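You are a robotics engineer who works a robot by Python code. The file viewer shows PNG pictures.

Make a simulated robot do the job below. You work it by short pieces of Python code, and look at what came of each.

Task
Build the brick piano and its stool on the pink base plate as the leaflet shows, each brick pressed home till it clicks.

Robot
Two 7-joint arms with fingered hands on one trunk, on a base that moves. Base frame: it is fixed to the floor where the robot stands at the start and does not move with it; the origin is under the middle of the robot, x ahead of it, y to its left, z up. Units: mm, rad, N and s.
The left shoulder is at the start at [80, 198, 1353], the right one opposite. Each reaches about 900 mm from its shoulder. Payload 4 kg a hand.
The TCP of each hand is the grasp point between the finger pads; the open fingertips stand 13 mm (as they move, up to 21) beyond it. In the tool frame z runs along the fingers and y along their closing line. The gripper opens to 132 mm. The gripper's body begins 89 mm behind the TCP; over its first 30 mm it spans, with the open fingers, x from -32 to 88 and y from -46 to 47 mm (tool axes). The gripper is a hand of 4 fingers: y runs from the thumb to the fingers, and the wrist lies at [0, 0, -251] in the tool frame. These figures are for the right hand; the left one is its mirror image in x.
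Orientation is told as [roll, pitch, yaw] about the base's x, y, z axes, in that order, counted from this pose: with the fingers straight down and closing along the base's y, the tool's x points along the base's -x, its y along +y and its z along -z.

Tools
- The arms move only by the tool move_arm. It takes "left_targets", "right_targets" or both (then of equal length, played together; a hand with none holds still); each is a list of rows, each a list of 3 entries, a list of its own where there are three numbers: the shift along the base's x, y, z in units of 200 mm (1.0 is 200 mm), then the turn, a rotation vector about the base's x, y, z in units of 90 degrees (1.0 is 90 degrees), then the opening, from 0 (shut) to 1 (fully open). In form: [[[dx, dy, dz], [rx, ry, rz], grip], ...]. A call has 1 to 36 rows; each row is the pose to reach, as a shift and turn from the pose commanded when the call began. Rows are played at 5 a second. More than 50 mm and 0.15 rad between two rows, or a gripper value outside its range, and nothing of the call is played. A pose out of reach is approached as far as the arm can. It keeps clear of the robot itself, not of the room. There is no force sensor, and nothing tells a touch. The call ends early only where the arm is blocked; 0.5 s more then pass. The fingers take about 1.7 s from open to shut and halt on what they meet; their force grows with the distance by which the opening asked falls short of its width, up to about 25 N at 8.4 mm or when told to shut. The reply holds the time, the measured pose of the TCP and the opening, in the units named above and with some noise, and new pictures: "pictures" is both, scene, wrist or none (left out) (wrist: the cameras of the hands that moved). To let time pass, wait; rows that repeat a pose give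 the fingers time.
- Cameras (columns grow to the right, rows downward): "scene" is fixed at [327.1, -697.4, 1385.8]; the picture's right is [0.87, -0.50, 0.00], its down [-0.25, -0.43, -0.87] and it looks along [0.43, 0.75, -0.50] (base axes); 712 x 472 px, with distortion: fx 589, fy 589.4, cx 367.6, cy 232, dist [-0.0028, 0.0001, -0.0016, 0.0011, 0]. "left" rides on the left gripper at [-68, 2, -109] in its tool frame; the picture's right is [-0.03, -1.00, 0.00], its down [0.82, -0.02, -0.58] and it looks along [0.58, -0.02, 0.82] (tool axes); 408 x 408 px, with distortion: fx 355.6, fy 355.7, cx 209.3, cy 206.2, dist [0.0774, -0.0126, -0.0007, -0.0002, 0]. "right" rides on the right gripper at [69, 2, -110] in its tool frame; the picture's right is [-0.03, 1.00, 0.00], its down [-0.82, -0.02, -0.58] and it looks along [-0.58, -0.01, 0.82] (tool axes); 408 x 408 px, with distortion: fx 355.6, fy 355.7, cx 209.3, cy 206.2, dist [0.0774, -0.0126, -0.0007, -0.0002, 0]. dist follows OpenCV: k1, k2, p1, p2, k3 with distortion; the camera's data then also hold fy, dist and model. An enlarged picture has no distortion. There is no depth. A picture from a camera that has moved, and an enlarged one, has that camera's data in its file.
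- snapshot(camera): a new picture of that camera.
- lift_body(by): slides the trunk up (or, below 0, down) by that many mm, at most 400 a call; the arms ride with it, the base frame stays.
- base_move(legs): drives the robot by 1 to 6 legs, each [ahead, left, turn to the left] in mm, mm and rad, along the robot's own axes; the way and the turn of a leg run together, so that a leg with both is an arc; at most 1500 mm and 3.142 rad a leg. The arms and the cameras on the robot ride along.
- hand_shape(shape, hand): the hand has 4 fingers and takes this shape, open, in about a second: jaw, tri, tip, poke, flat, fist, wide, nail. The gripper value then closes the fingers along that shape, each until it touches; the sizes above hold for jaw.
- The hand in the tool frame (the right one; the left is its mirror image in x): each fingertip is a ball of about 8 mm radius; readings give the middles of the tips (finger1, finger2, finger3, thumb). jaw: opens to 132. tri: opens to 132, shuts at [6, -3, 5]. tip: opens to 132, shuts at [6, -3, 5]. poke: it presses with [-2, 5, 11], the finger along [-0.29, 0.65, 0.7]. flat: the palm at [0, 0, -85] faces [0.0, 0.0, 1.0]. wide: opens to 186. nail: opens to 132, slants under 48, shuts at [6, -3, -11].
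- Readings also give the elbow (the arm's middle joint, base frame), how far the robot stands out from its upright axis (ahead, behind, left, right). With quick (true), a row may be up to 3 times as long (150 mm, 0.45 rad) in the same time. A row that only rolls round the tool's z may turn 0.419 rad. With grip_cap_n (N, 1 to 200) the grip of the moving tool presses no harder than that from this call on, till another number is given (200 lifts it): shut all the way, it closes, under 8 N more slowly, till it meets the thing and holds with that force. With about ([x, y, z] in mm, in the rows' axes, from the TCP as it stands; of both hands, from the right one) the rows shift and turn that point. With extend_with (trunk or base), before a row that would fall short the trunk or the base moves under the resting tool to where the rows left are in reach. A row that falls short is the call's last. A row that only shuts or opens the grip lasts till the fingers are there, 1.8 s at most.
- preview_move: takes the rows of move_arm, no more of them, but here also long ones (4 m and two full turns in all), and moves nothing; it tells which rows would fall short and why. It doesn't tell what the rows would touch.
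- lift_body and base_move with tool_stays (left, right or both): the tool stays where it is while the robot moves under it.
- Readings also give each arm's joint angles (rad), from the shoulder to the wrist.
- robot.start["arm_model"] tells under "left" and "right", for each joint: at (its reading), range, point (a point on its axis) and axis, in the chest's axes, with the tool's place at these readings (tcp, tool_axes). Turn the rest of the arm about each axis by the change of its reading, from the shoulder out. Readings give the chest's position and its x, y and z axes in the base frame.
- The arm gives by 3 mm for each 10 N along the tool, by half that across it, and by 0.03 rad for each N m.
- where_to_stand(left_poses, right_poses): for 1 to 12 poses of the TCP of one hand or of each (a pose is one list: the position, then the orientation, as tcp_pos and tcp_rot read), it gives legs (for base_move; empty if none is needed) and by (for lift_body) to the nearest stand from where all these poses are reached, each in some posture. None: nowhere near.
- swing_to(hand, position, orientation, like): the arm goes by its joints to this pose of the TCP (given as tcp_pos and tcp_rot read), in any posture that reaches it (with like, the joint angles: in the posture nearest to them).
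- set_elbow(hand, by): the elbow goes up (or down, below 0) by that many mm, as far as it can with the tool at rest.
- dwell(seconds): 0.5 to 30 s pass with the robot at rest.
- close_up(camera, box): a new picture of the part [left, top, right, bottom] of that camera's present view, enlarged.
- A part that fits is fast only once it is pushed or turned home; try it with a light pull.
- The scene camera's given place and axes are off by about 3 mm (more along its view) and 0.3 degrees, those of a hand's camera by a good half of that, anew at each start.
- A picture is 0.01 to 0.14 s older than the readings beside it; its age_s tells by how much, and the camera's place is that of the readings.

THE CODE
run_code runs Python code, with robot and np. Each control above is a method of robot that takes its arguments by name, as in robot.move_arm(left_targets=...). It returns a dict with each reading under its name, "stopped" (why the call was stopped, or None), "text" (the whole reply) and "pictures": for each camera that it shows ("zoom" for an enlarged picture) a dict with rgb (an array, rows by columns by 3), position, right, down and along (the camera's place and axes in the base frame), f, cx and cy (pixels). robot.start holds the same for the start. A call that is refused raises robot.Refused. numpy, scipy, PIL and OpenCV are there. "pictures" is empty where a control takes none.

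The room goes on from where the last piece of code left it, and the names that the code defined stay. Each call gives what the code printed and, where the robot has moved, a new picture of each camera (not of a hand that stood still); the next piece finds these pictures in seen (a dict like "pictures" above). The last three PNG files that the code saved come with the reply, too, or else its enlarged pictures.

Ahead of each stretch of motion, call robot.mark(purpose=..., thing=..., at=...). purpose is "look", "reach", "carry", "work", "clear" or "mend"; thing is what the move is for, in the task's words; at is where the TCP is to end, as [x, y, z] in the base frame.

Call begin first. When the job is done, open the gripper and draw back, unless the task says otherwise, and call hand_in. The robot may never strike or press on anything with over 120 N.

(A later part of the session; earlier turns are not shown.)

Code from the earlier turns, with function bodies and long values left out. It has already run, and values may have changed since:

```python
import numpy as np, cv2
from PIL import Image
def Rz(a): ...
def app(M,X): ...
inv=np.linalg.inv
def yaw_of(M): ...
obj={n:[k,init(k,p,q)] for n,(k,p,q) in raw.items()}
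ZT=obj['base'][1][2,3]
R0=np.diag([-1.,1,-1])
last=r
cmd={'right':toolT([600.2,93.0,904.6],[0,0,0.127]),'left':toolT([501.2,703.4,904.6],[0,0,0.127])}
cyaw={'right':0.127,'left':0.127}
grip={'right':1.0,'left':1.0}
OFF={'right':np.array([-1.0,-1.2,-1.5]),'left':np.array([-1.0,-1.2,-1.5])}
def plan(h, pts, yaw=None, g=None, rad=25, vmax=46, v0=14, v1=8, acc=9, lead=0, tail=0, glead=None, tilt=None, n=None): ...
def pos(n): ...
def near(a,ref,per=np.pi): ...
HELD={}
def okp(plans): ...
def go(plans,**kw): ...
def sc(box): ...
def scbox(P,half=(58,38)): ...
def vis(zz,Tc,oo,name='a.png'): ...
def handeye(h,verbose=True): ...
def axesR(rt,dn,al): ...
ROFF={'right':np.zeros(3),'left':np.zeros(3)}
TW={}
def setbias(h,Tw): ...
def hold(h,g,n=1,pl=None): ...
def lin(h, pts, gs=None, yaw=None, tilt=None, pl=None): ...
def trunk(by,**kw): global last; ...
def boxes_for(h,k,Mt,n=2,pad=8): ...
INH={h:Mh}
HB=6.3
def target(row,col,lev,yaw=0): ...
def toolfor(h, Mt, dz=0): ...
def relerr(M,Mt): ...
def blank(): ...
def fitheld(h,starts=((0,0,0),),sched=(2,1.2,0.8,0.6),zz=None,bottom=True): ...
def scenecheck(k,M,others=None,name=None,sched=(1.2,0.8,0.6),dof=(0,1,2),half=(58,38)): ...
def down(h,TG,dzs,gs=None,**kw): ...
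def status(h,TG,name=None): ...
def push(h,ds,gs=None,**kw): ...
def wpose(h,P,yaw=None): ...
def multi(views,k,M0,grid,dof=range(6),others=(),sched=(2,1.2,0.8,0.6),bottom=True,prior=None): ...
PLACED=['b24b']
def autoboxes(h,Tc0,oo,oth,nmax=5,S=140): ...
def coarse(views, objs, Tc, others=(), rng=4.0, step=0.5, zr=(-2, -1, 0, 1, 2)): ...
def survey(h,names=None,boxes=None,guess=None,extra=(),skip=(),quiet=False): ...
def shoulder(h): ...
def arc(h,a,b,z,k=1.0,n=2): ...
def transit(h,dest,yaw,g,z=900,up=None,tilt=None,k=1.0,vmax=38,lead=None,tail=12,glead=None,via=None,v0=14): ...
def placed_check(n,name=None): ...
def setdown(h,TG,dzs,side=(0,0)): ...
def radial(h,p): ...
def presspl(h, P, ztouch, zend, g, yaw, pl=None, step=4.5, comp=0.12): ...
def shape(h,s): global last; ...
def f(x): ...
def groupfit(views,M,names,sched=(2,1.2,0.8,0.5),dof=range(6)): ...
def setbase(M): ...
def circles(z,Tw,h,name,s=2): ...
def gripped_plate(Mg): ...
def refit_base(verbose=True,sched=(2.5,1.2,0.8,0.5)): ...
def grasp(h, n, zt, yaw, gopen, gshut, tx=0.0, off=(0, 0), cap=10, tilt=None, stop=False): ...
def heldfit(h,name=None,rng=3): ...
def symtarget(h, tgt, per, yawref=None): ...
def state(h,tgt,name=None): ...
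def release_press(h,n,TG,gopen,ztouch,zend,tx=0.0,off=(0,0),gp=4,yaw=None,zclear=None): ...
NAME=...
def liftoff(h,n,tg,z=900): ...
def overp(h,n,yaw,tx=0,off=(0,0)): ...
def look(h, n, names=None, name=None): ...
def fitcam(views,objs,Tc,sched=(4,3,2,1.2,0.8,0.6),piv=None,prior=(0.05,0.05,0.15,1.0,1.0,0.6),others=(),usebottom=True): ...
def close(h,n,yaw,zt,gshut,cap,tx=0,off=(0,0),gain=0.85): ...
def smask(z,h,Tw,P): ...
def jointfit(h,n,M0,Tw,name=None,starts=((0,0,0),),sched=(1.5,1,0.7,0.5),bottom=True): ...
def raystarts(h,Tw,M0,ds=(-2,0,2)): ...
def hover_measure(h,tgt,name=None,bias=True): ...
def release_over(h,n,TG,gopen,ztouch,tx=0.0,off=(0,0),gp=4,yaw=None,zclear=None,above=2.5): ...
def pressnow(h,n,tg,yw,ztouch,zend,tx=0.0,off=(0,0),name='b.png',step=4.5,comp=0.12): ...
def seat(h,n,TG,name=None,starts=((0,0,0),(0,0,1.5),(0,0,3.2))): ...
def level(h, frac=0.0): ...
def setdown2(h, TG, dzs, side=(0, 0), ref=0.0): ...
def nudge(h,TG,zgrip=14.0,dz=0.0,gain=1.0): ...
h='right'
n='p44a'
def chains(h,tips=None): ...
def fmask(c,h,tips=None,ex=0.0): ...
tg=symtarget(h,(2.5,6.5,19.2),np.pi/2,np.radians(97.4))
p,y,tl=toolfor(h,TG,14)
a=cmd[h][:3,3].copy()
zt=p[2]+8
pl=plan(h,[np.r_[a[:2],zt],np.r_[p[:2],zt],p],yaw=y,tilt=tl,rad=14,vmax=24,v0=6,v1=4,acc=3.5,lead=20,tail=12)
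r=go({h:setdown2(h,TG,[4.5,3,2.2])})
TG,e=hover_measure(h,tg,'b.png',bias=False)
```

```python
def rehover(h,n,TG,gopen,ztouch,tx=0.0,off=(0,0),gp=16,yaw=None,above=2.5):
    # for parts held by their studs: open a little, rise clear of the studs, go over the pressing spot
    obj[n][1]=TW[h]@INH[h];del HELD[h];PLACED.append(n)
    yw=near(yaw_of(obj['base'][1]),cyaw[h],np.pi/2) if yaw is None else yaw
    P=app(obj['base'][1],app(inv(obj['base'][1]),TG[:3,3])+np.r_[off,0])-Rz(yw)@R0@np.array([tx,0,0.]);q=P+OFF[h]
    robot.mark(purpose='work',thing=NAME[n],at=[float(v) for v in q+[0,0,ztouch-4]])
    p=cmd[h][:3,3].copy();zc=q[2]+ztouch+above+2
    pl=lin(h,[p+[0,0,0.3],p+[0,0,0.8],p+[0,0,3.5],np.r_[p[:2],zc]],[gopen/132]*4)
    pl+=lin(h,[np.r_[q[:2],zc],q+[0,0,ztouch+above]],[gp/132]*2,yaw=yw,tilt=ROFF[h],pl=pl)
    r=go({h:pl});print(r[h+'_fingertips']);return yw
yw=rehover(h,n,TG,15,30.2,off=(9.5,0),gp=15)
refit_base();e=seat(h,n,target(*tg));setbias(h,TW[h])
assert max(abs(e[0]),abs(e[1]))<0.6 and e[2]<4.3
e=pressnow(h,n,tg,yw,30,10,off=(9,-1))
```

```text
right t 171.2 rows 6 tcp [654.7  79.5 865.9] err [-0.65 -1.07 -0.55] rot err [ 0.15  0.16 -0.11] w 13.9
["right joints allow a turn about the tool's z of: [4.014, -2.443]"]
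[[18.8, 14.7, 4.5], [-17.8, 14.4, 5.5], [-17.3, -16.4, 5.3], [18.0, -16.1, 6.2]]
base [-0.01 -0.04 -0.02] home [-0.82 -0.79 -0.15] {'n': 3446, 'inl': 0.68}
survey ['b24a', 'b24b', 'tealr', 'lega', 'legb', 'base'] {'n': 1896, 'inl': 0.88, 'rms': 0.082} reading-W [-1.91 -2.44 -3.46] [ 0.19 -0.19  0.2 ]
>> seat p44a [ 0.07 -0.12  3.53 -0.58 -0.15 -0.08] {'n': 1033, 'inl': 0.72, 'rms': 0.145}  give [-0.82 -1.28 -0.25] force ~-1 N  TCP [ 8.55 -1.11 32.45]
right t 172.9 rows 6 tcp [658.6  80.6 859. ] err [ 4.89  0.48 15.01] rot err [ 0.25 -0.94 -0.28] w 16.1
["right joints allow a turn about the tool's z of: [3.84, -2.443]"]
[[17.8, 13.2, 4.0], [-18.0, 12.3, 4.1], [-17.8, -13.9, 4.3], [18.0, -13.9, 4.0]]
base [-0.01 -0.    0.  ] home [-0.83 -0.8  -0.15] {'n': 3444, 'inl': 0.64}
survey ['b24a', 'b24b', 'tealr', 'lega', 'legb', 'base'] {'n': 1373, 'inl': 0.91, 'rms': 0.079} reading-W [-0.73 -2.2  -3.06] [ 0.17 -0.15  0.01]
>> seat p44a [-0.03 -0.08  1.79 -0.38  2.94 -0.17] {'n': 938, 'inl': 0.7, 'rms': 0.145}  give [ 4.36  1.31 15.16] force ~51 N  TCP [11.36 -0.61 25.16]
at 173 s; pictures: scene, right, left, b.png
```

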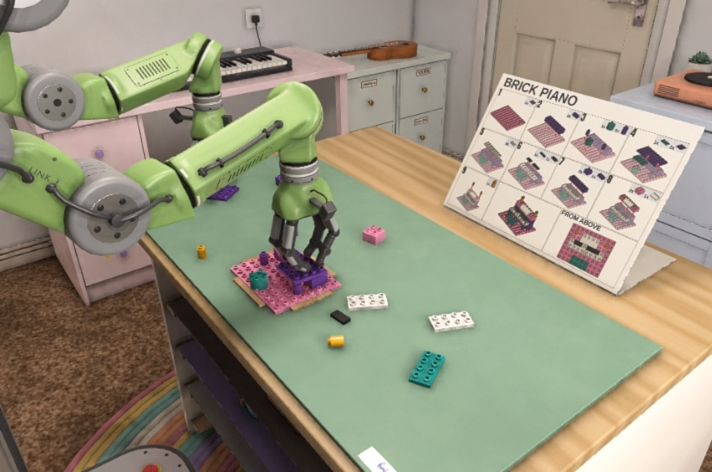

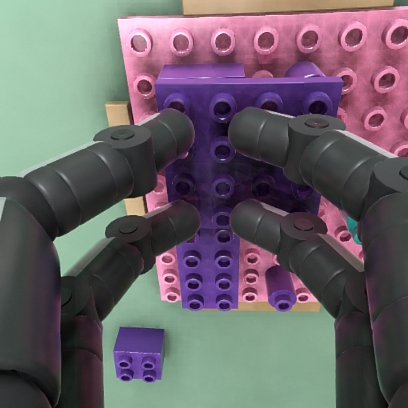

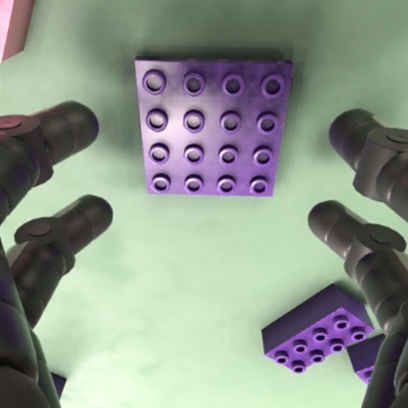

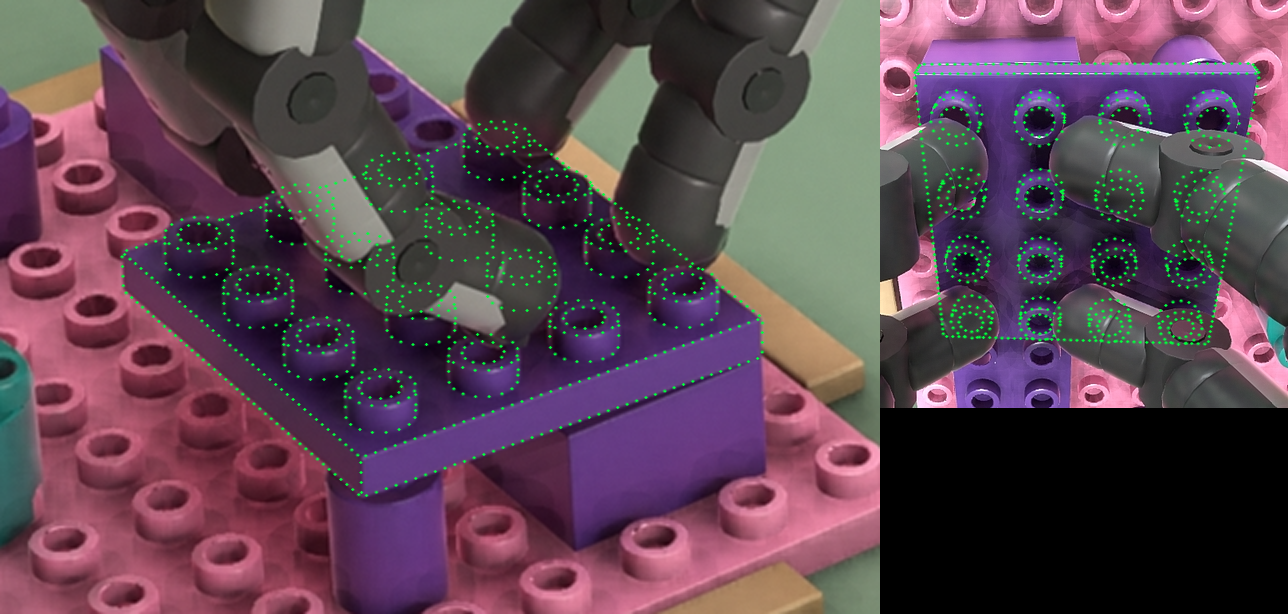

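```python
a=cmd[h][:3,3].copy();ex=obj['base'][1][:3,0]
r=go({h:lin(h,[a-2*ex+[0,0,-1.5],a-4*ex+[0,0,-3],a-5*ex+[0,0,-5]])});print(r['right_fingertips'])
refit_base();e=seat(h,n,target(*tg),'b.png')
```

```text
right t 174.0 rows 3 tcp [657.8  80.6 858.5] err [ 9.04  1.11 19.51] rot err [ 0.24 -1.69 -0.22] w 14.6
["right joints allow a turn about the tool's z of: [3.84, -2.443]"]
[[18.1, 13.7, 5.3], [-18.0, 12.0, 4.9], [-17.7, -14.8, 4.6], [18.0, -14.9, 5.2]]
base [-0.07  0.02 -0.  ] home [-0.9  -0.77 -0.15] {'n': 3439, 'inl': 0.62}
survey ['b24a', 'b24b', 'tealr', 'lega', 'legb', 'base'] {'n': 1382, 'inl': 0.91, 'rms': 0.076} reading-W [ 0.43 -2.05 -3.68] [ 0.06 -0.08  0.07]
>> seat p44a [ 0.03 -0.08  0.17 -0.36  0.1  -0.11] {'n': 960, 'inl': 0.73, 'rms': 0.134}  give [ 7.36  1.79 20.28] force ~68 N  TCP [ 9.47 -0.53 25.28]
at 174 s; pictures: scene, b.png
```

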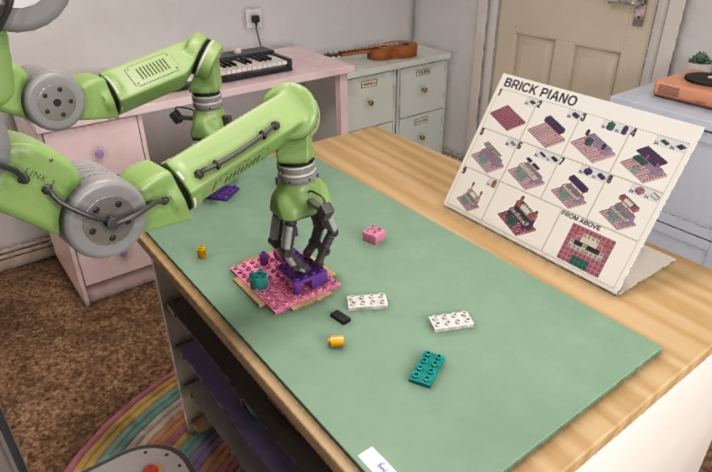

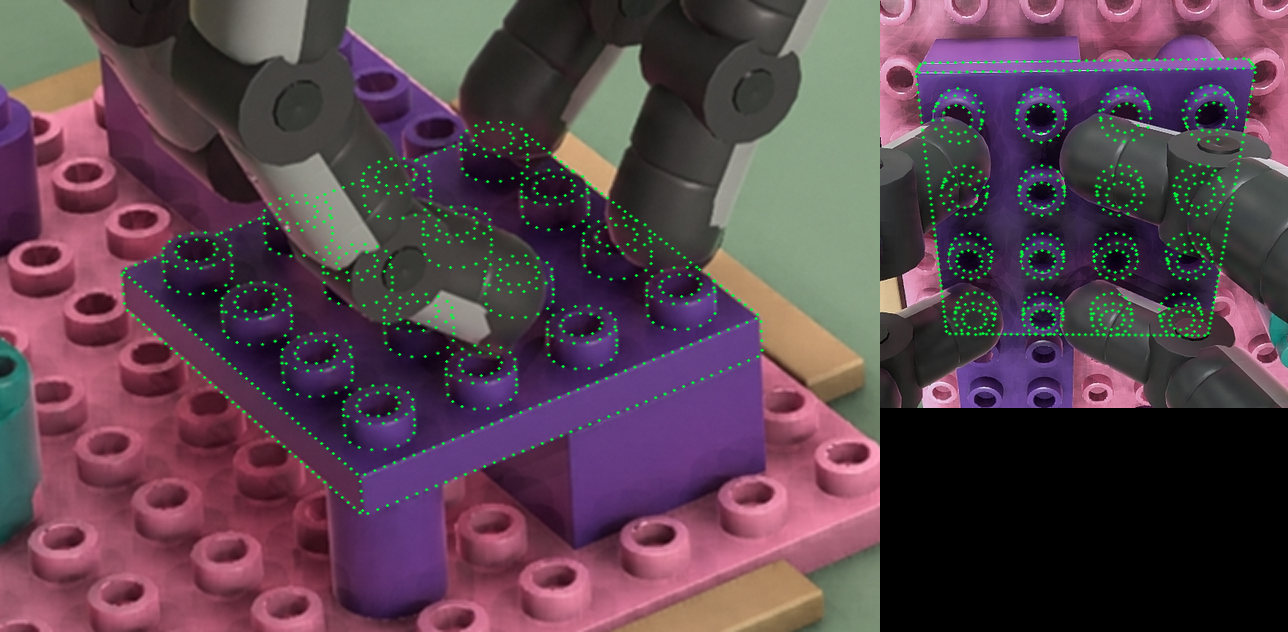

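```python
def liftoff(h,n,tg,z=905,gopen=None):
    obj[n][1]=target(*tg);a=cmd[h][:3,3].copy();b=TW[h][:3,3]+OFF[h];b[2]=max(b[2],a[2]+2)
    robot.mark(purpose='clear',thing=NAME[n],at=[float(b[0]),float(b[1]),float(z)])
    m=max(1,int(np.ceil((b[2]-a[2])/7.5)));pts=[a+(b-a)*t for t in np.arange(1,m+1)/m];gs=[grip[h]]*m
    if gopen is not None: pts+=[b,b];gs+=[gopen/132]*2
    pts+=[b+[0,0,5],b+[0,0,13]];zz=b[2]+13
    m=int(np.ceil((z-zz)/22));pts+=[np.r_[b[:2],v] for v in np.linspace(zz,z,m+1)[1:]]
    gs+=[gs[-1]]*(len(pts)-len(gs))
    r=go({h:lin(h,pts,gs)});info=refit_base();placed_check(n);return info
info=liftoff(h,n,tg,z=910)
Tw=survey(h,skip=[n]);M,info=jointfit(h,n,target(*tg),Tw,'b.png',bottom=False,sched=(1,0.7,0.5));print(relerr(M,target(*tg)),info)
```

```text
right t 175.8 rows 7 tcp [657.3  80.7 910.2] err [ 1.19 -0.58  0.2 ] rot err [ 0.04  0.19 -0.16] w 15.3
["right joints allow a turn about the tool's z of: [4.014, -2.269]"]
base [0.01 0.11 0.02] home [-0.89 -0.66 -0.14] {'n': 3416, 'inl': 0.8}
check p44a [ 0.11 -0.2  -0.05] {'n': 803, 'inl': 0.77, 'rms': 0.117}
survey ['b24a', 'tealr', 'lega', 'base'] {'n': 1949, 'inl': 0.76, 'rms': 0.115} reading-W [-0.82 -2.86 -3.76] [ 0.2  -0.07  0.07]
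[-0.02  0.02  0.09 -0.23 -0.04  0.08] {'n': 1392, 'inl': 0.79, 'rms': 0.111}
at 176 s; pictures: scene, right, left, b.png
```

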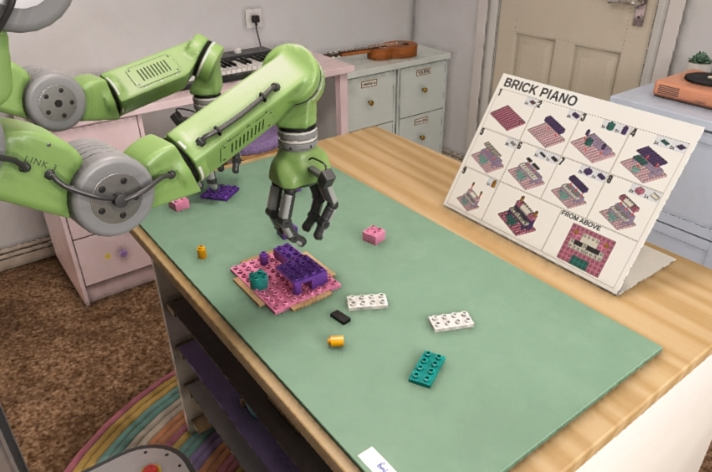

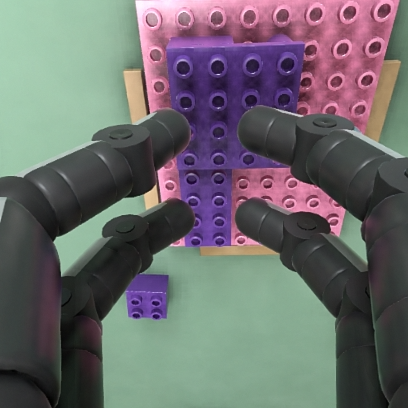

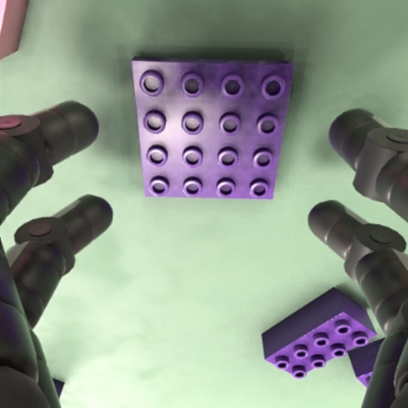

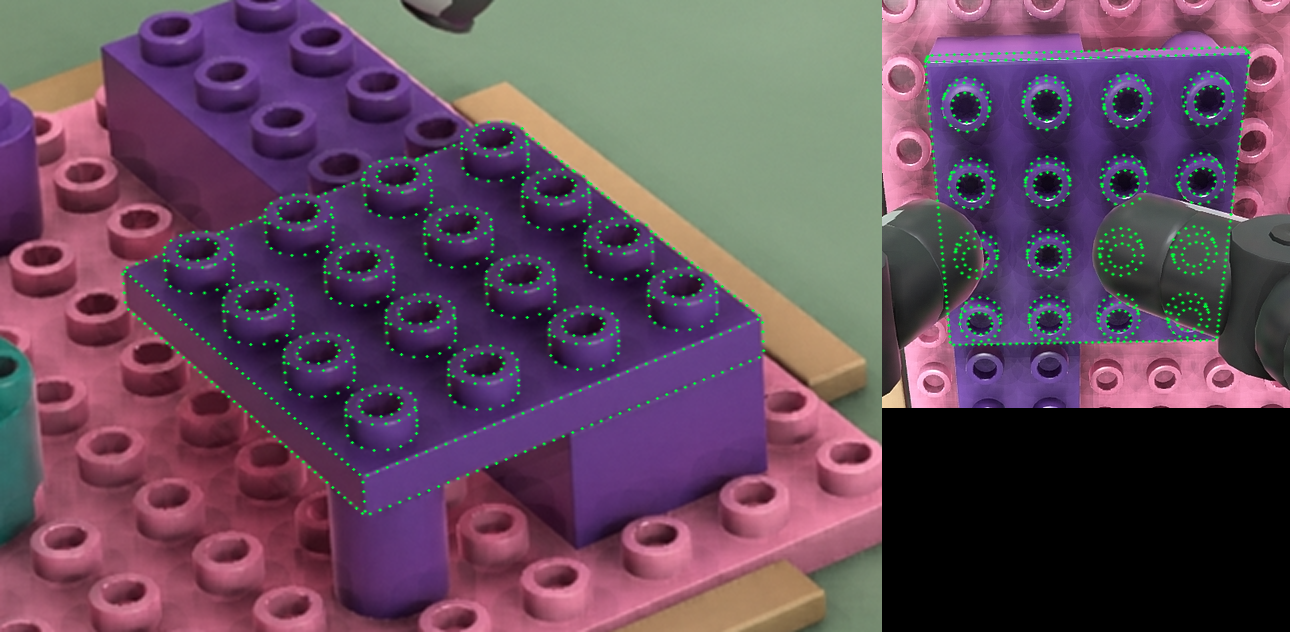

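```python
OFF['right']=np.array([-1.4,-1.4,-3.3])
def studp(h,n,yaw):
    return overp(h,n,yaw,-7.5 if h=='right' else 7.5)+Rz(yaw)@R0@np.array([0,0.6,0])
ywR=near(yaw_of(obj['tealp'][1])+np.pi/2,np.radians(60));pR=studp('right','tealp',ywR)
plR=transit('right',pR+[0,0,42],ywR,14/132,z=910,vmax=36,lead=0,tail=25,k=0.6)
h='left';n='p44b';look(h,n)
ywL=near(yaw_of(obj[n][1]),cyaw[h],np.pi/2);pL=studp(h,n,ywL)
plL=lin(h,[pL+[0,0,z] for z in(47,46,45,44,42,38,33,31)],[g/132 for g in(68,56,44,32,22,14,14,14)],yaw=ywL,tilt=ROFF[h])
plL=[(cmd[h],cyaw[h],grip[h])]*max(0,len(plR)-len(plL))+plL
robot.mark(purpose='reach',thing=NAME[n],at=[float(v) for v in pL+[0,0,24]])
r=go({'right':plR,h:plL});print(r['left_fingertips'])
look(h,n);blank()
```

```text
survey ['p44b', 'pinkb'] {'n': 1899, 'inl': 0.86, 'rms': 0.103} reading-W [-3.2  -2.75 -2.79] [ 0.23  0.11 -0.01]
look p44b [ 0.   -0.    0.02] {'n': 864, 'inl': 0.85, 'rms': 0.107} in tool [-0.28  0.27 46.59] OFF [-0.8  -1.3  -2.89] [ 0.51  0.01 -0.15]
right t 178.9 rows 13 tcp [ 703.4 -206.6  847.7] err [ 0.3  -2.01 -2.4 ] rot err [ 0.04  0.05 -0.1 ] w 15.3
left t 178.9 rows 13 tcp [630.3 499.4 840.3] err [-0.33 -1.38  0.79] rot err [-0.27 -0.02  0.18] w 16.8
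["left joints allow a turn about the tool's z of: [2.793, -3.491]", "right joints allow a turn about the tool's z of: [3.491, -2.793]"]
[[-17.5, 15.1, 3.9], [17.2, 15.1, 4.0], [18.2, -15.0, 4.0], [-17.9, -14.3, 4.1]]
survey ['p44b', 'pinkb'] {'n': 836, 'inl': 0.89, 'rms': 0.1} reading-W [-1.06 -2.55 -2.82] [ 0.07  0.11 -0.09]
look p44b [-0.01 -0.05  0.02] {'n': 449, 'inl': 0.86, 'rms': 0.093} in tool [ 7.47 -0.57 31.72] OFF [-0.73 -1.17 -3.61] [ 0.34  0.13 -0.27]
at 179 s; pictures: scene, right, left
```

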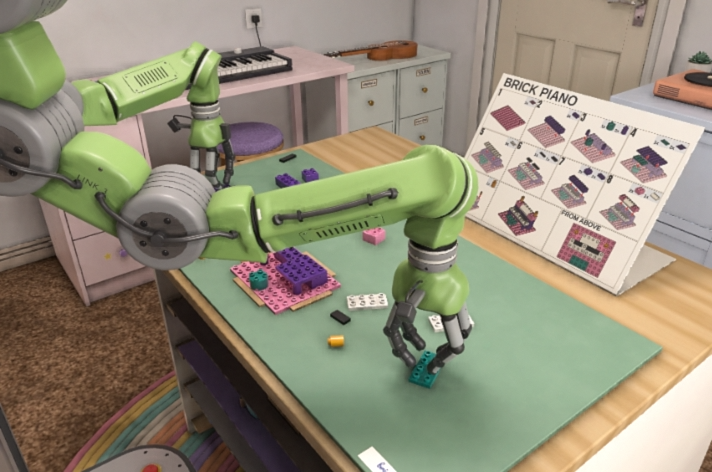

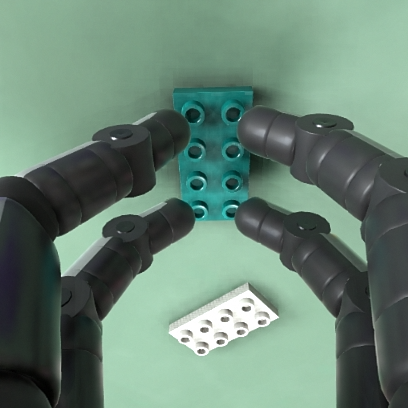

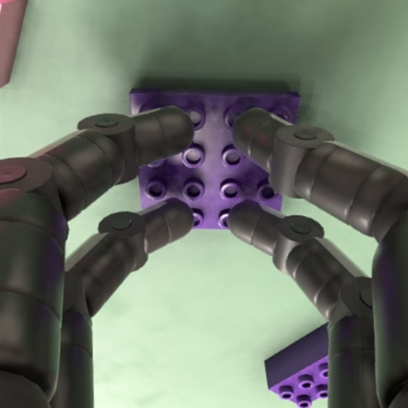

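```python
import inspect
names=['studp','overp','plan','transit','lin','hold','go','look','heldfit','hover_measure','setdown','setdown2','rehover','release_over','release_press','pressnow','push','seat','liftoff','trunk','grasp','close','toolfor','symtarget','target','level','nudge','refit_base','placed_check','setbias','survey','jointfit','shape','resync','okp','multi','fit','draw','vis','sc','scbox','shots']
s=robot.snapshot(camera='scene')['pictures']['scene']
Image.fromarray(s['rgb']).resize((1424,944),Image.LANCZOS).save('a.png')
for n in obj: print(n,NAME.get(n),pos(n).round(1),round(np.degrees(yaw_of(obj[n][1])),1))
print(HB,ZT,ywL,ywR,ROFF)
print(last['text'])
import os;print(os.getcwd(),[f for f in os.listdir('.') if f.endswith('png')])
```

```text
b24a None [663.8  84.1 817.7] 7.3
b24b None [655.6 147.6 817.7] 7.3
b24c purple 2x4 brick [781.7 451.  811.4] 5.6
tealp teal 2x4 plate [ 711.  -199.4  811.4] -55.3
wpa white 2x4 plate [716.5 -22.1 811.4] 66.8
wpb white 2x4 plate [ 803.5 -131.3  811.4] 72.6
p44a purple 4x4 plate [647.9  82.1 836.9] -82.7
p44b purple 4x4 plate [637.1 497.1 811.4] -45.6
tealr teal round 2x2 brick [580.4 105.7 817.7] 7.3
lega purple round 1x1 brick [627.2  55.2 817.7] -37.6
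legb purple round 1x1 brick [612.9 166.3 817.7] -22.7
candb orange round 1x1 brick [525.2 253.1 811.4] 0.0
b22a purple 2x2 brick [693.9 252.5 811.4] 2.3
b22b purple 2x2 brick [843.4 464.1 811.4] -5.2
pinka pink 2x2 brick [831.4 150.7 811.4] 22.5
pinkb pink 2x2 brick [540.6 476.8 811.4] 16.0
slope white slope brick [583.1 592.7 811.4] 100.4
t2 black 1x2 tile [660.2 -35.5 811.4] 14.7
t3 black 1x3 tile [847.5 605.6 811.4] 112.8
base None [628.  111.8 811.4] 7.3
6.3 811.4028420860152 -3.937805234911231 0.6054202313417397 {'right': array([ 0.  , -0.01,  0.01]), 'left': array([ 0.01,  0.  , -0.  ])}
clock: 178.9
left_tcp_pos: [630.3, 499.4, 840.3]
left_tcp_rot: [-0.003, -0.003, 2.346]
left_width: 16.8
left_shape: jaw
left_fingertips: [[-17.5, 15.1, 3.9], [17.2, 15.1, 4.0], [18.2, -15.0, 4.0], [-17.9, -14.3, 4.1]]
left_joint angles: [0.204, -0.471, 1.251, 0.915, 2.426, 2.089, -0.267]
left_elbow: [339.6, 401.0, 1080.5]
right_tcp_pos: [703.4, -206.6, 847.7]
right_tcp_rot: [-0.002, -0.005, 0.609]
right_width: 15.3
right_shape: jaw
right_fingertips: [[17.9, 15.2, 4.6], [-17.9, 15.2, 5.3], [-17.3, -16.3, 6.2], [17.9, -15.6, 5.1]]
right_joint angles: [0.599, -0.14, 0.88, 1.058, 2.34, 2.246, -0.312]
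right_elbow: [423.7, -68.1, 1062.6]
left joints allow a turn about the tool's z of: [2.793, -3.491]
right joints allow a turn about the tool's z of: [3.491, -2.793]
trunk travel left (down, up): [-735.0, 105.0]
robot x, y, heading: [219.2, 172.3, 0.13]
stands out: [511.0, 275.0, 354.0, 500.0]
chest position: [220.8, 170.0, 1332.2]
chest axes: [[0.9919, 0.1271, -0.0017], [-0.1271, 0.9919, 0.0006], [0.0018, -0.0004, 1.0]]
/workdir/runs/start0 ['leaf.png', 'a.png', 'c.png', 'leafr.png', 'z.png', 'b.png']
at 179 s; pictures: a.png
```

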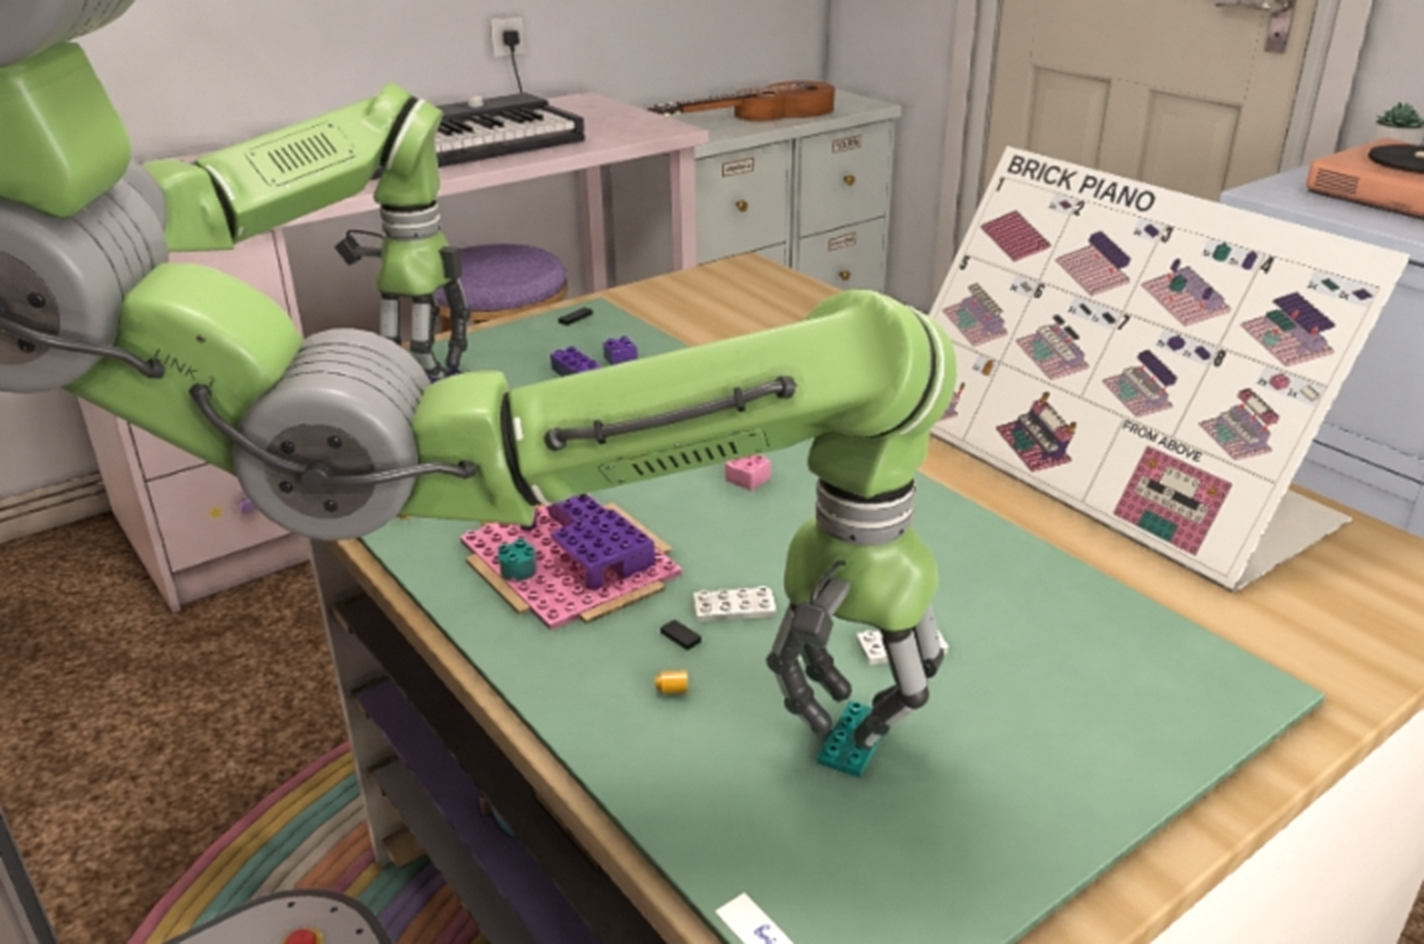

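View /workdir/runs/start0/leafr.png

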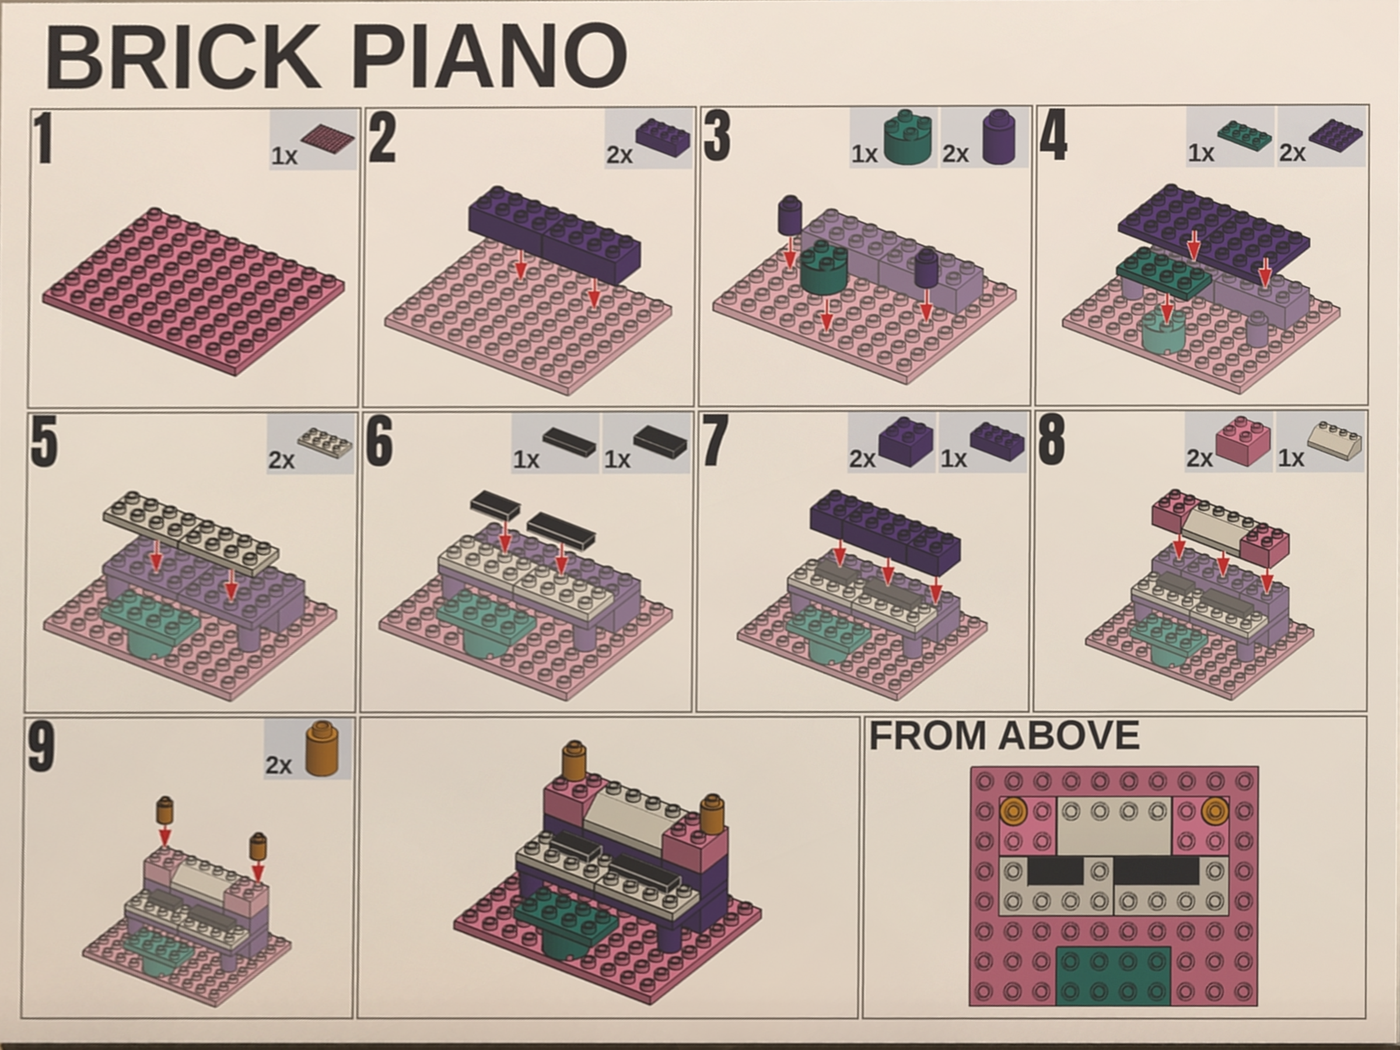

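```python
look('right','tealp',name='a.png')
print(np.degrees(yaw_of(obj['tealp'][1])),np.degrees(ywR))
```

```text
survey ['tealp'] {'n': 577, 'inl': 0.97, 'rms': 0.077} reading-W [-0.29 -2.39 -3.94] [ 0.04 -0.01  0.12]
look tealp [-0.03  0.   -0.01] {'n': 489, 'inl': 0.96, 'rms': 0.078} in tool [-8.57 -0.11 40.28] OFF [-0.59 -0.38 -1.54] [ 0.   -0.06  0.22]
-55.32063153143377 34.68802408771561
at 179 s; pictures: a.png
```

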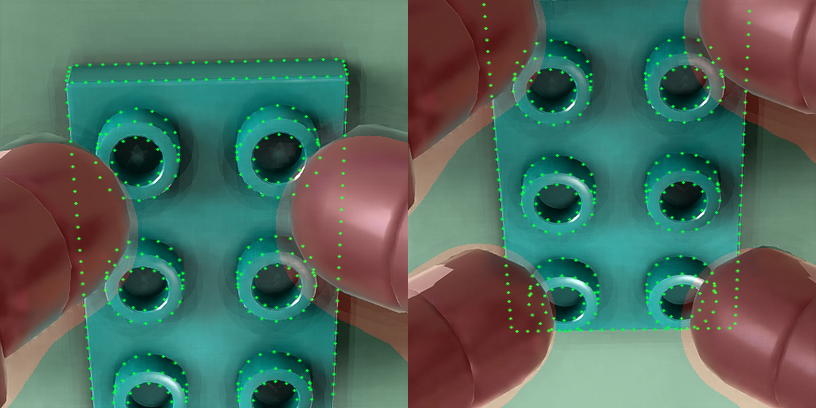

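```python
h='right';n='tealp'
p=studp(h,n,ywR);print(p,cmd[h][:3,3])
robot.mark(purpose='reach',thing=NAME[n],at=[float(v) for v in p+[0,0,22.5]])
pl=lin(h,[p+[0,0,z] for z in (34,28,24.5,22.5,22.5)],[14/132]*5,yaw=ywR,tilt=ROFF[h])
r=go({h:pl},grip_cap_n=6);print(r[h+'_fingertips'])
look(h,n,name='a.png')
z=sc(scbox(pos(n)+[0,0,12],(45,30)));Image.fromarray(z['rgb']).save('b.png')
```

```text
[ 703.9  -203.55  809.86] [ 703.1  -204.59  850.1 ]
right t 180.6 rows 5 tcp [ 704.4 -204.5  832.1] err [ 0.5  -0.95 -0.26] rot err [0.31 0.21 0.04] w 15.5
["right joints allow a turn about the tool's z of: [3.316, -2.793]"]
[[17.9, 15.2, 4.6], [-17.9, 15.2, 5.3], [-17.8, -15.3, 6.3], [17.9, -15.6, 5.1]]
survey ['tealp', 'wpb'] {'n': 1184, 'inl': 0.91, 'rms': 0.066} reading-W [-1.29 -2.3  -3.8 ] [ 0.16 -0.19  0.17]
look tealp [-0.01 -0.01  0.06] {'n': 471, 'inl': 0.93, 'rms': 0.088} in tool [-6.03 -0.85 24.48] OFF [-1.79 -1.35 -3.54] [-0.15 -0.41  0.13]
at 181 s; pictures: scene, right, a.png, b.png
```

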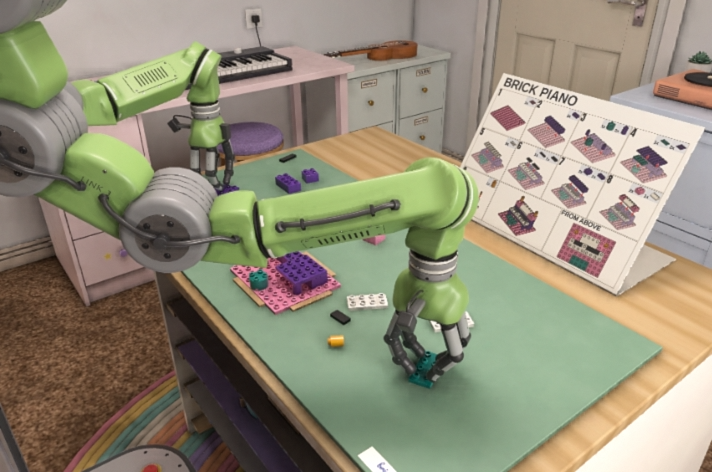

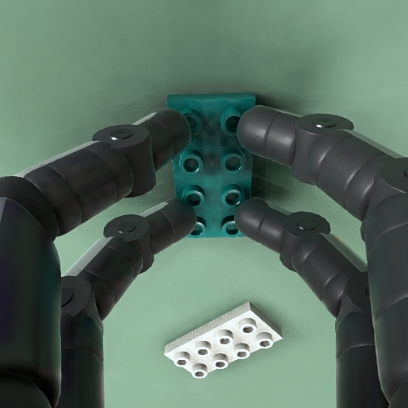

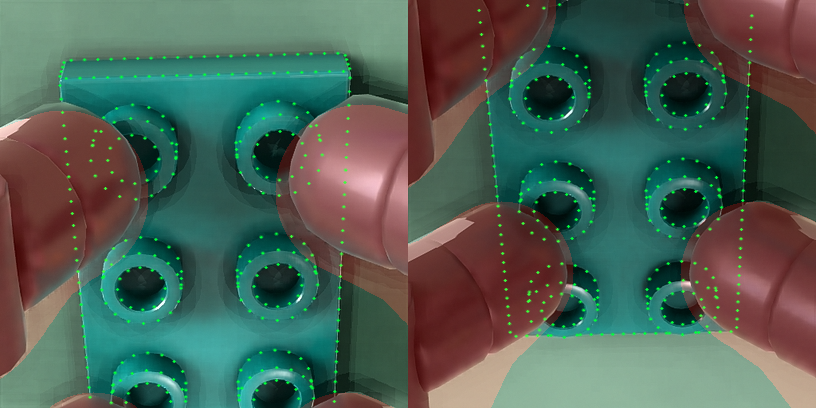

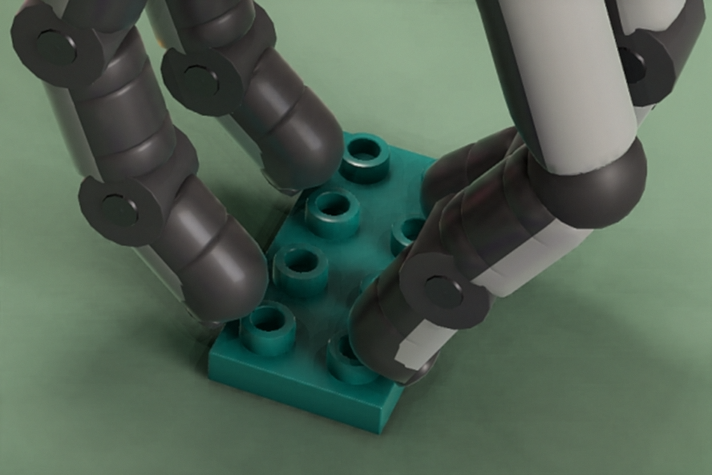

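```python
p=studp(h,n,ywR)
pl=lin(h,[p+[0,0,z] for z in (22.3,22.0)],[14/132]*2,yaw=ywR,tilt=ROFF[h])
pl+=hold(h,4/132,2,pl)
r=go({h:pl},grip_cap_n=7);print(r[h+'_fingertips'])
look(h,n)
z=sc(scbox(pos(n)+[0,0,12],(45,30)));Image.fromarray(z['rgb']).save('b.png')
```

```text
right t 182.0 rows 4 tcp [ 705.1 -205.6  832.2] err [ 2.42 -1.09  2.34] rot err [0.12 0.04 0.02] w 12.9
["right joints allow a turn about the tool's z of: [3.316, -2.793]"]
[[18.2, 13.1, 4.7], [-18.2, 13.4, 4.8], [-17.7, -13.8, 4.8], [17.2, -11.9, 3.7]]
survey ['tealp', 'wpb'] {'n': 855, 'inl': 0.93, 'rms': 0.07} reading-W [-0.33 -2.79 -3.23] [ 0.11 -0.21  0.1 ]
look tealp [-0.04 -0.02  0.08] {'n': 392, 'inl': 0.93, 'rms': 0.079} in tool [-6.47 -0.22 24.03] OFF [-2.75 -1.7  -5.57] [-0.02 -0.25  0.08]
at 182 s; pictures: scene, b.png
```

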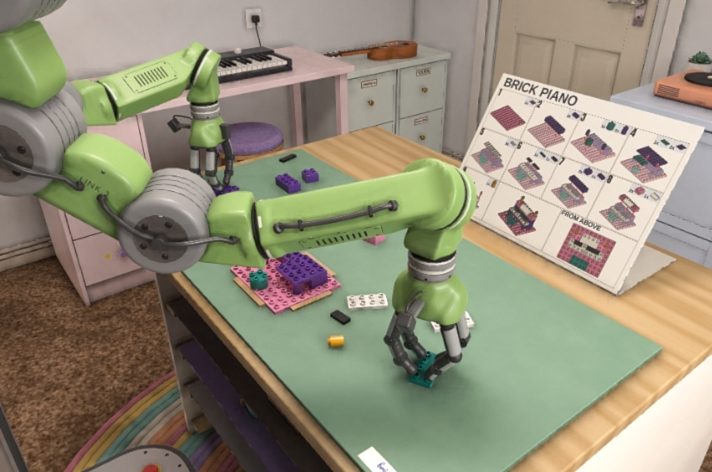

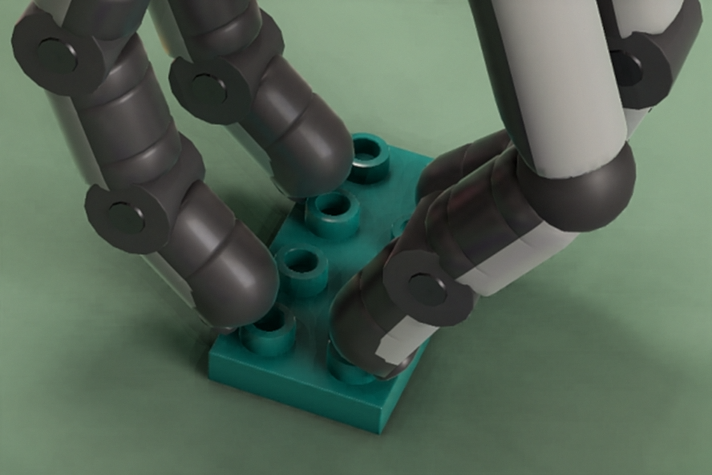

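```python
HELD[h]=n;INH[h]=inv(TW[h])@obj[n][1];OFF[h]=np.array([-1.6,-1.35,-3.5])
a=cmd[h][:3,3].copy()
robot.mark(purpose='carry',thing=NAME[n],at=[float(v) for v in target(6.5,4.5,19.2)[:3,3]+[0,0,26]])
r=go({h:lin(h,[a+[0,0,z] for z in (2,4,7,12,18)])});print(r[h+'_fingertips'])
heldfit(h,'a.png')
z=sc(scbox(pos(n)+[0,0,22],(45,30)));Image.fromarray(z['rgb']).save('b.png')
```

```text
right t 183.3 rows 5 tcp [ 703.7 -205.6  846.4] err [ 1.02 -1.09 -1.46] rot err [0.22 0.11 0.02] w 12.4
["right joints allow a turn about the tool's z of: [3.491, -2.793]"]
[[17.3, 12.8, 4.5], [-17.8, 12.7, 5.0], [-17.6, -15.8, 4.7], [17.7, -11.6, 4.7]]
held tealp pos [-6.74 -0.58 24.59] change [ 0.36  0.27 -0.55  0.84  0.77  0.5 ] {'n': 390, 'inl': 0.93, 'rms': 0.092}
at 183 s; pictures: scene, right, a.png, b.png
```

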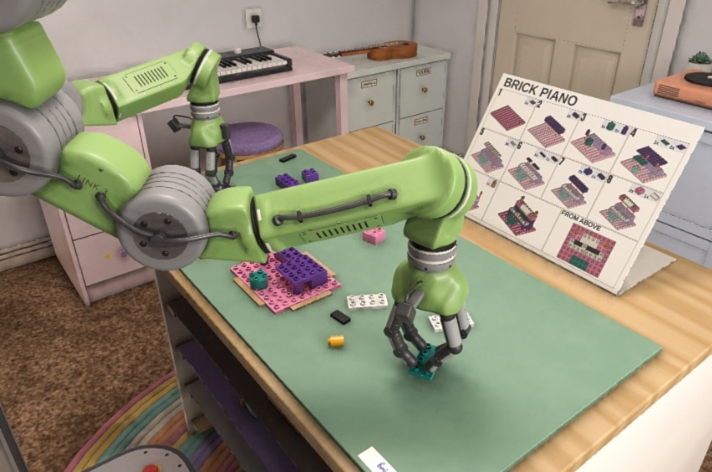

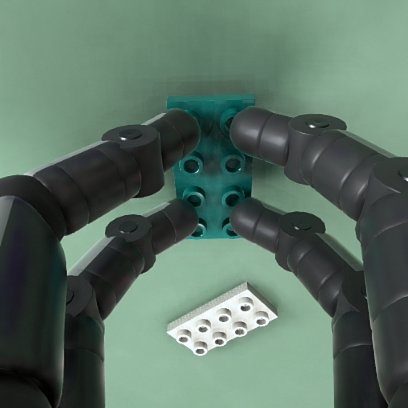

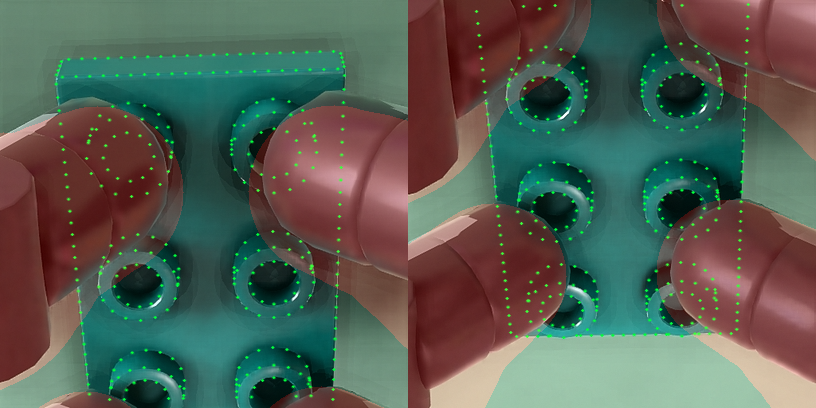

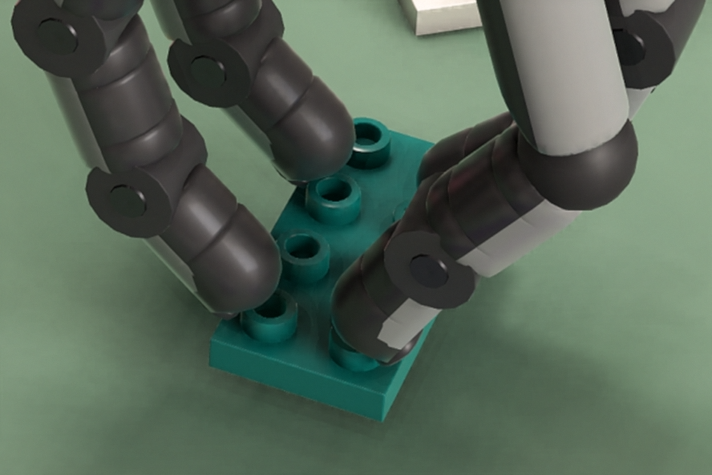

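```python
tgR=symtarget(h,(6.5,4.5,19.2),np.pi,np.radians(97.4));print(tgR)
TG=target(*tgR);p,y,tl=toolfor(h,TG,7.5);print(p,np.degrees(y),np.degrees(tl),np.degrees(ROFF[h]))
pl=plan(h,[np.r_[cmd[h][:2,3],885],np.r_[p[:2],885],p],yaw=y,rad=18,vmax=26,acc=3.5,v0=10,v1=7,lead=15,tail=15,tilt=ROFF[h])
r=go({h:pl})
TG,e=hover_measure(h,tgR,'a.png')
```

```text
(6.5, 4.5, 19.2, np.float64(0.0))
[578.51  97.85 865.57] 96.81443835856528 [-0.67 -1.31  0.  ] [-0.02 -0.25  0.08]
right t 187.8 rows 19 tcp [579.8  97.7 864.9] err [ 1.29 -0.15 -0.67] rot err [ 0.19  0.27 -0.12] w 12.8
["right joints allow a turn about the tool's z of: [4.014, -2.618]"]
base [-0.03  0.01  0.02] home [-0.92 -0.65 -0.12] {'n': 3416, 'inl': 0.67}
held tealp pos [-6.77 -0.63 24.65] change [ 0.05  0.03 -0.06 -0.43 -0.16  0.37] {'n': 424, 'inl': 0.94, 'rms': 0.075}
survey ['b24a', 'b24b', 'p44a', 'tealr', 'lega', 'legb', 'base'] {'n': 1332, 'inl': 0.84, 'rms': 0.104} reading-W [-0.75 -2.78 -4.26] [0.12 0.03 0.07]
>> err(plate axes) [0.27 1.47 7.84 0.13 0.74 0.25] {'n': 698, 'inl': 0.84, 'rms': 0.094} in hand [-6.63 -0.63 24.42] give [0.44 1.29 0.09]
at 188 s; pictures: scene, right, a.png
```

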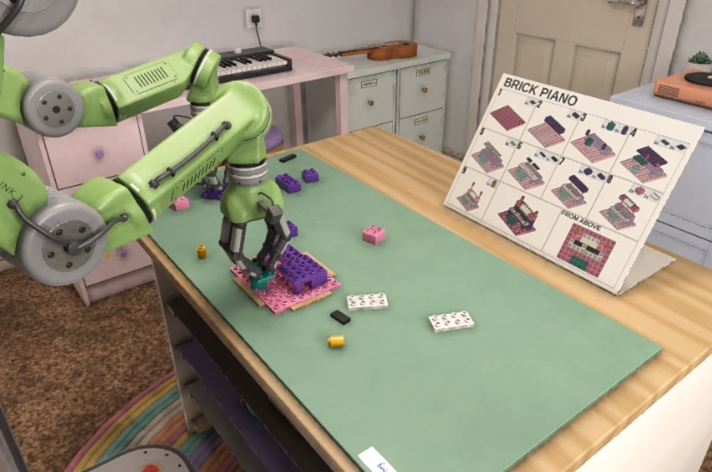

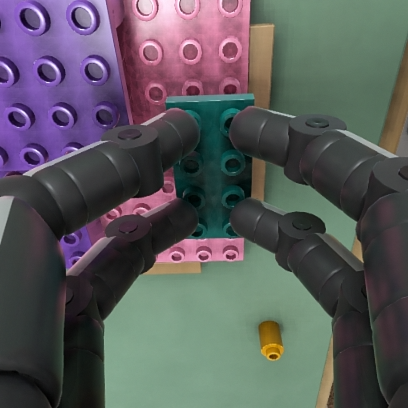

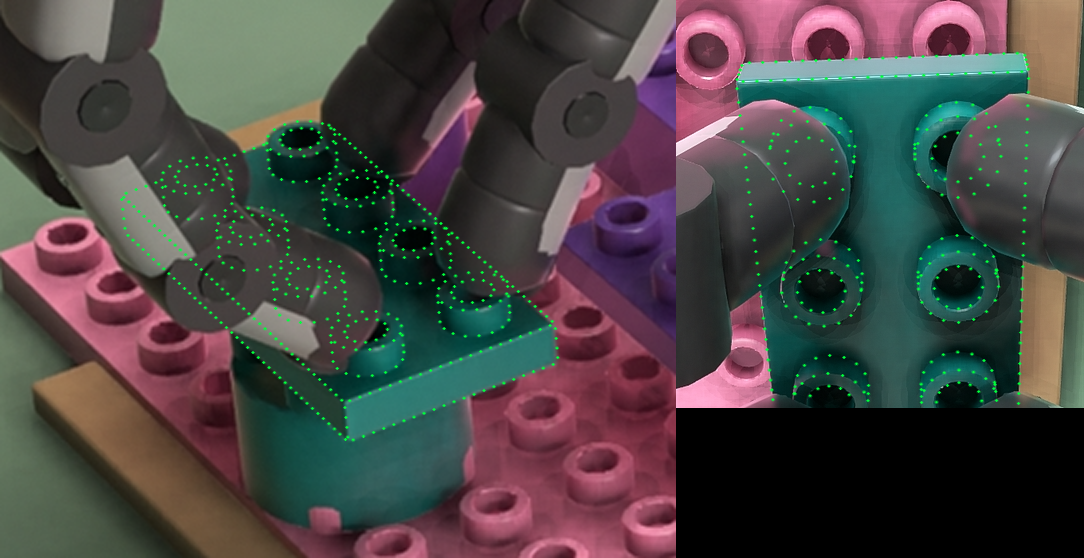

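```python
r=go({h:setdown2(h,TG,[6,4.2,2.6,1.8],side=(0,-0.5))})
TG,e=hover_measure(h,tgR,'a.png',bias=False)
```

```text
right t 189.1 rows 4 tcp [580.7  95.8 860.2] err [ 2.25 -0.41  0.67] rot err [ 0.26  0.11 -0.24] w 12.4
["right joints allow a turn about the tool's z of: [4.014, -2.618]"]
base [-0.   -0.13  0.03] home [-0.92 -0.78 -0.08] {'n': 3414, 'inl': 0.65}
held tealp pos [-6.76 -0.62 24.63] change [-0.    0.13 -0.21  0.18 -0.16  0.03] {'n': 403, 'inl': 0.92, 'rms': 0.078}
survey ['b24a', 'b24b', 'p44a', 'tealr', 'lega', 'legb', 'base'] {'n': 1351, 'inl': 0.86, 'rms': 0.109} reading-W [ 0.41 -3.12 -4.16] [ 0.08  0.06 -0.02]
>> err(plate axes) [-0.1   0.03  3.28  0.01  0.34  0.18] {'n': 674, 'inl': 0.82, 'rms': 0.105} in hand [-6.51 -0.63 24.2 ] give [-0.2   0.07  1.24]
at 189 s; pictures: scene, right, a.png
```

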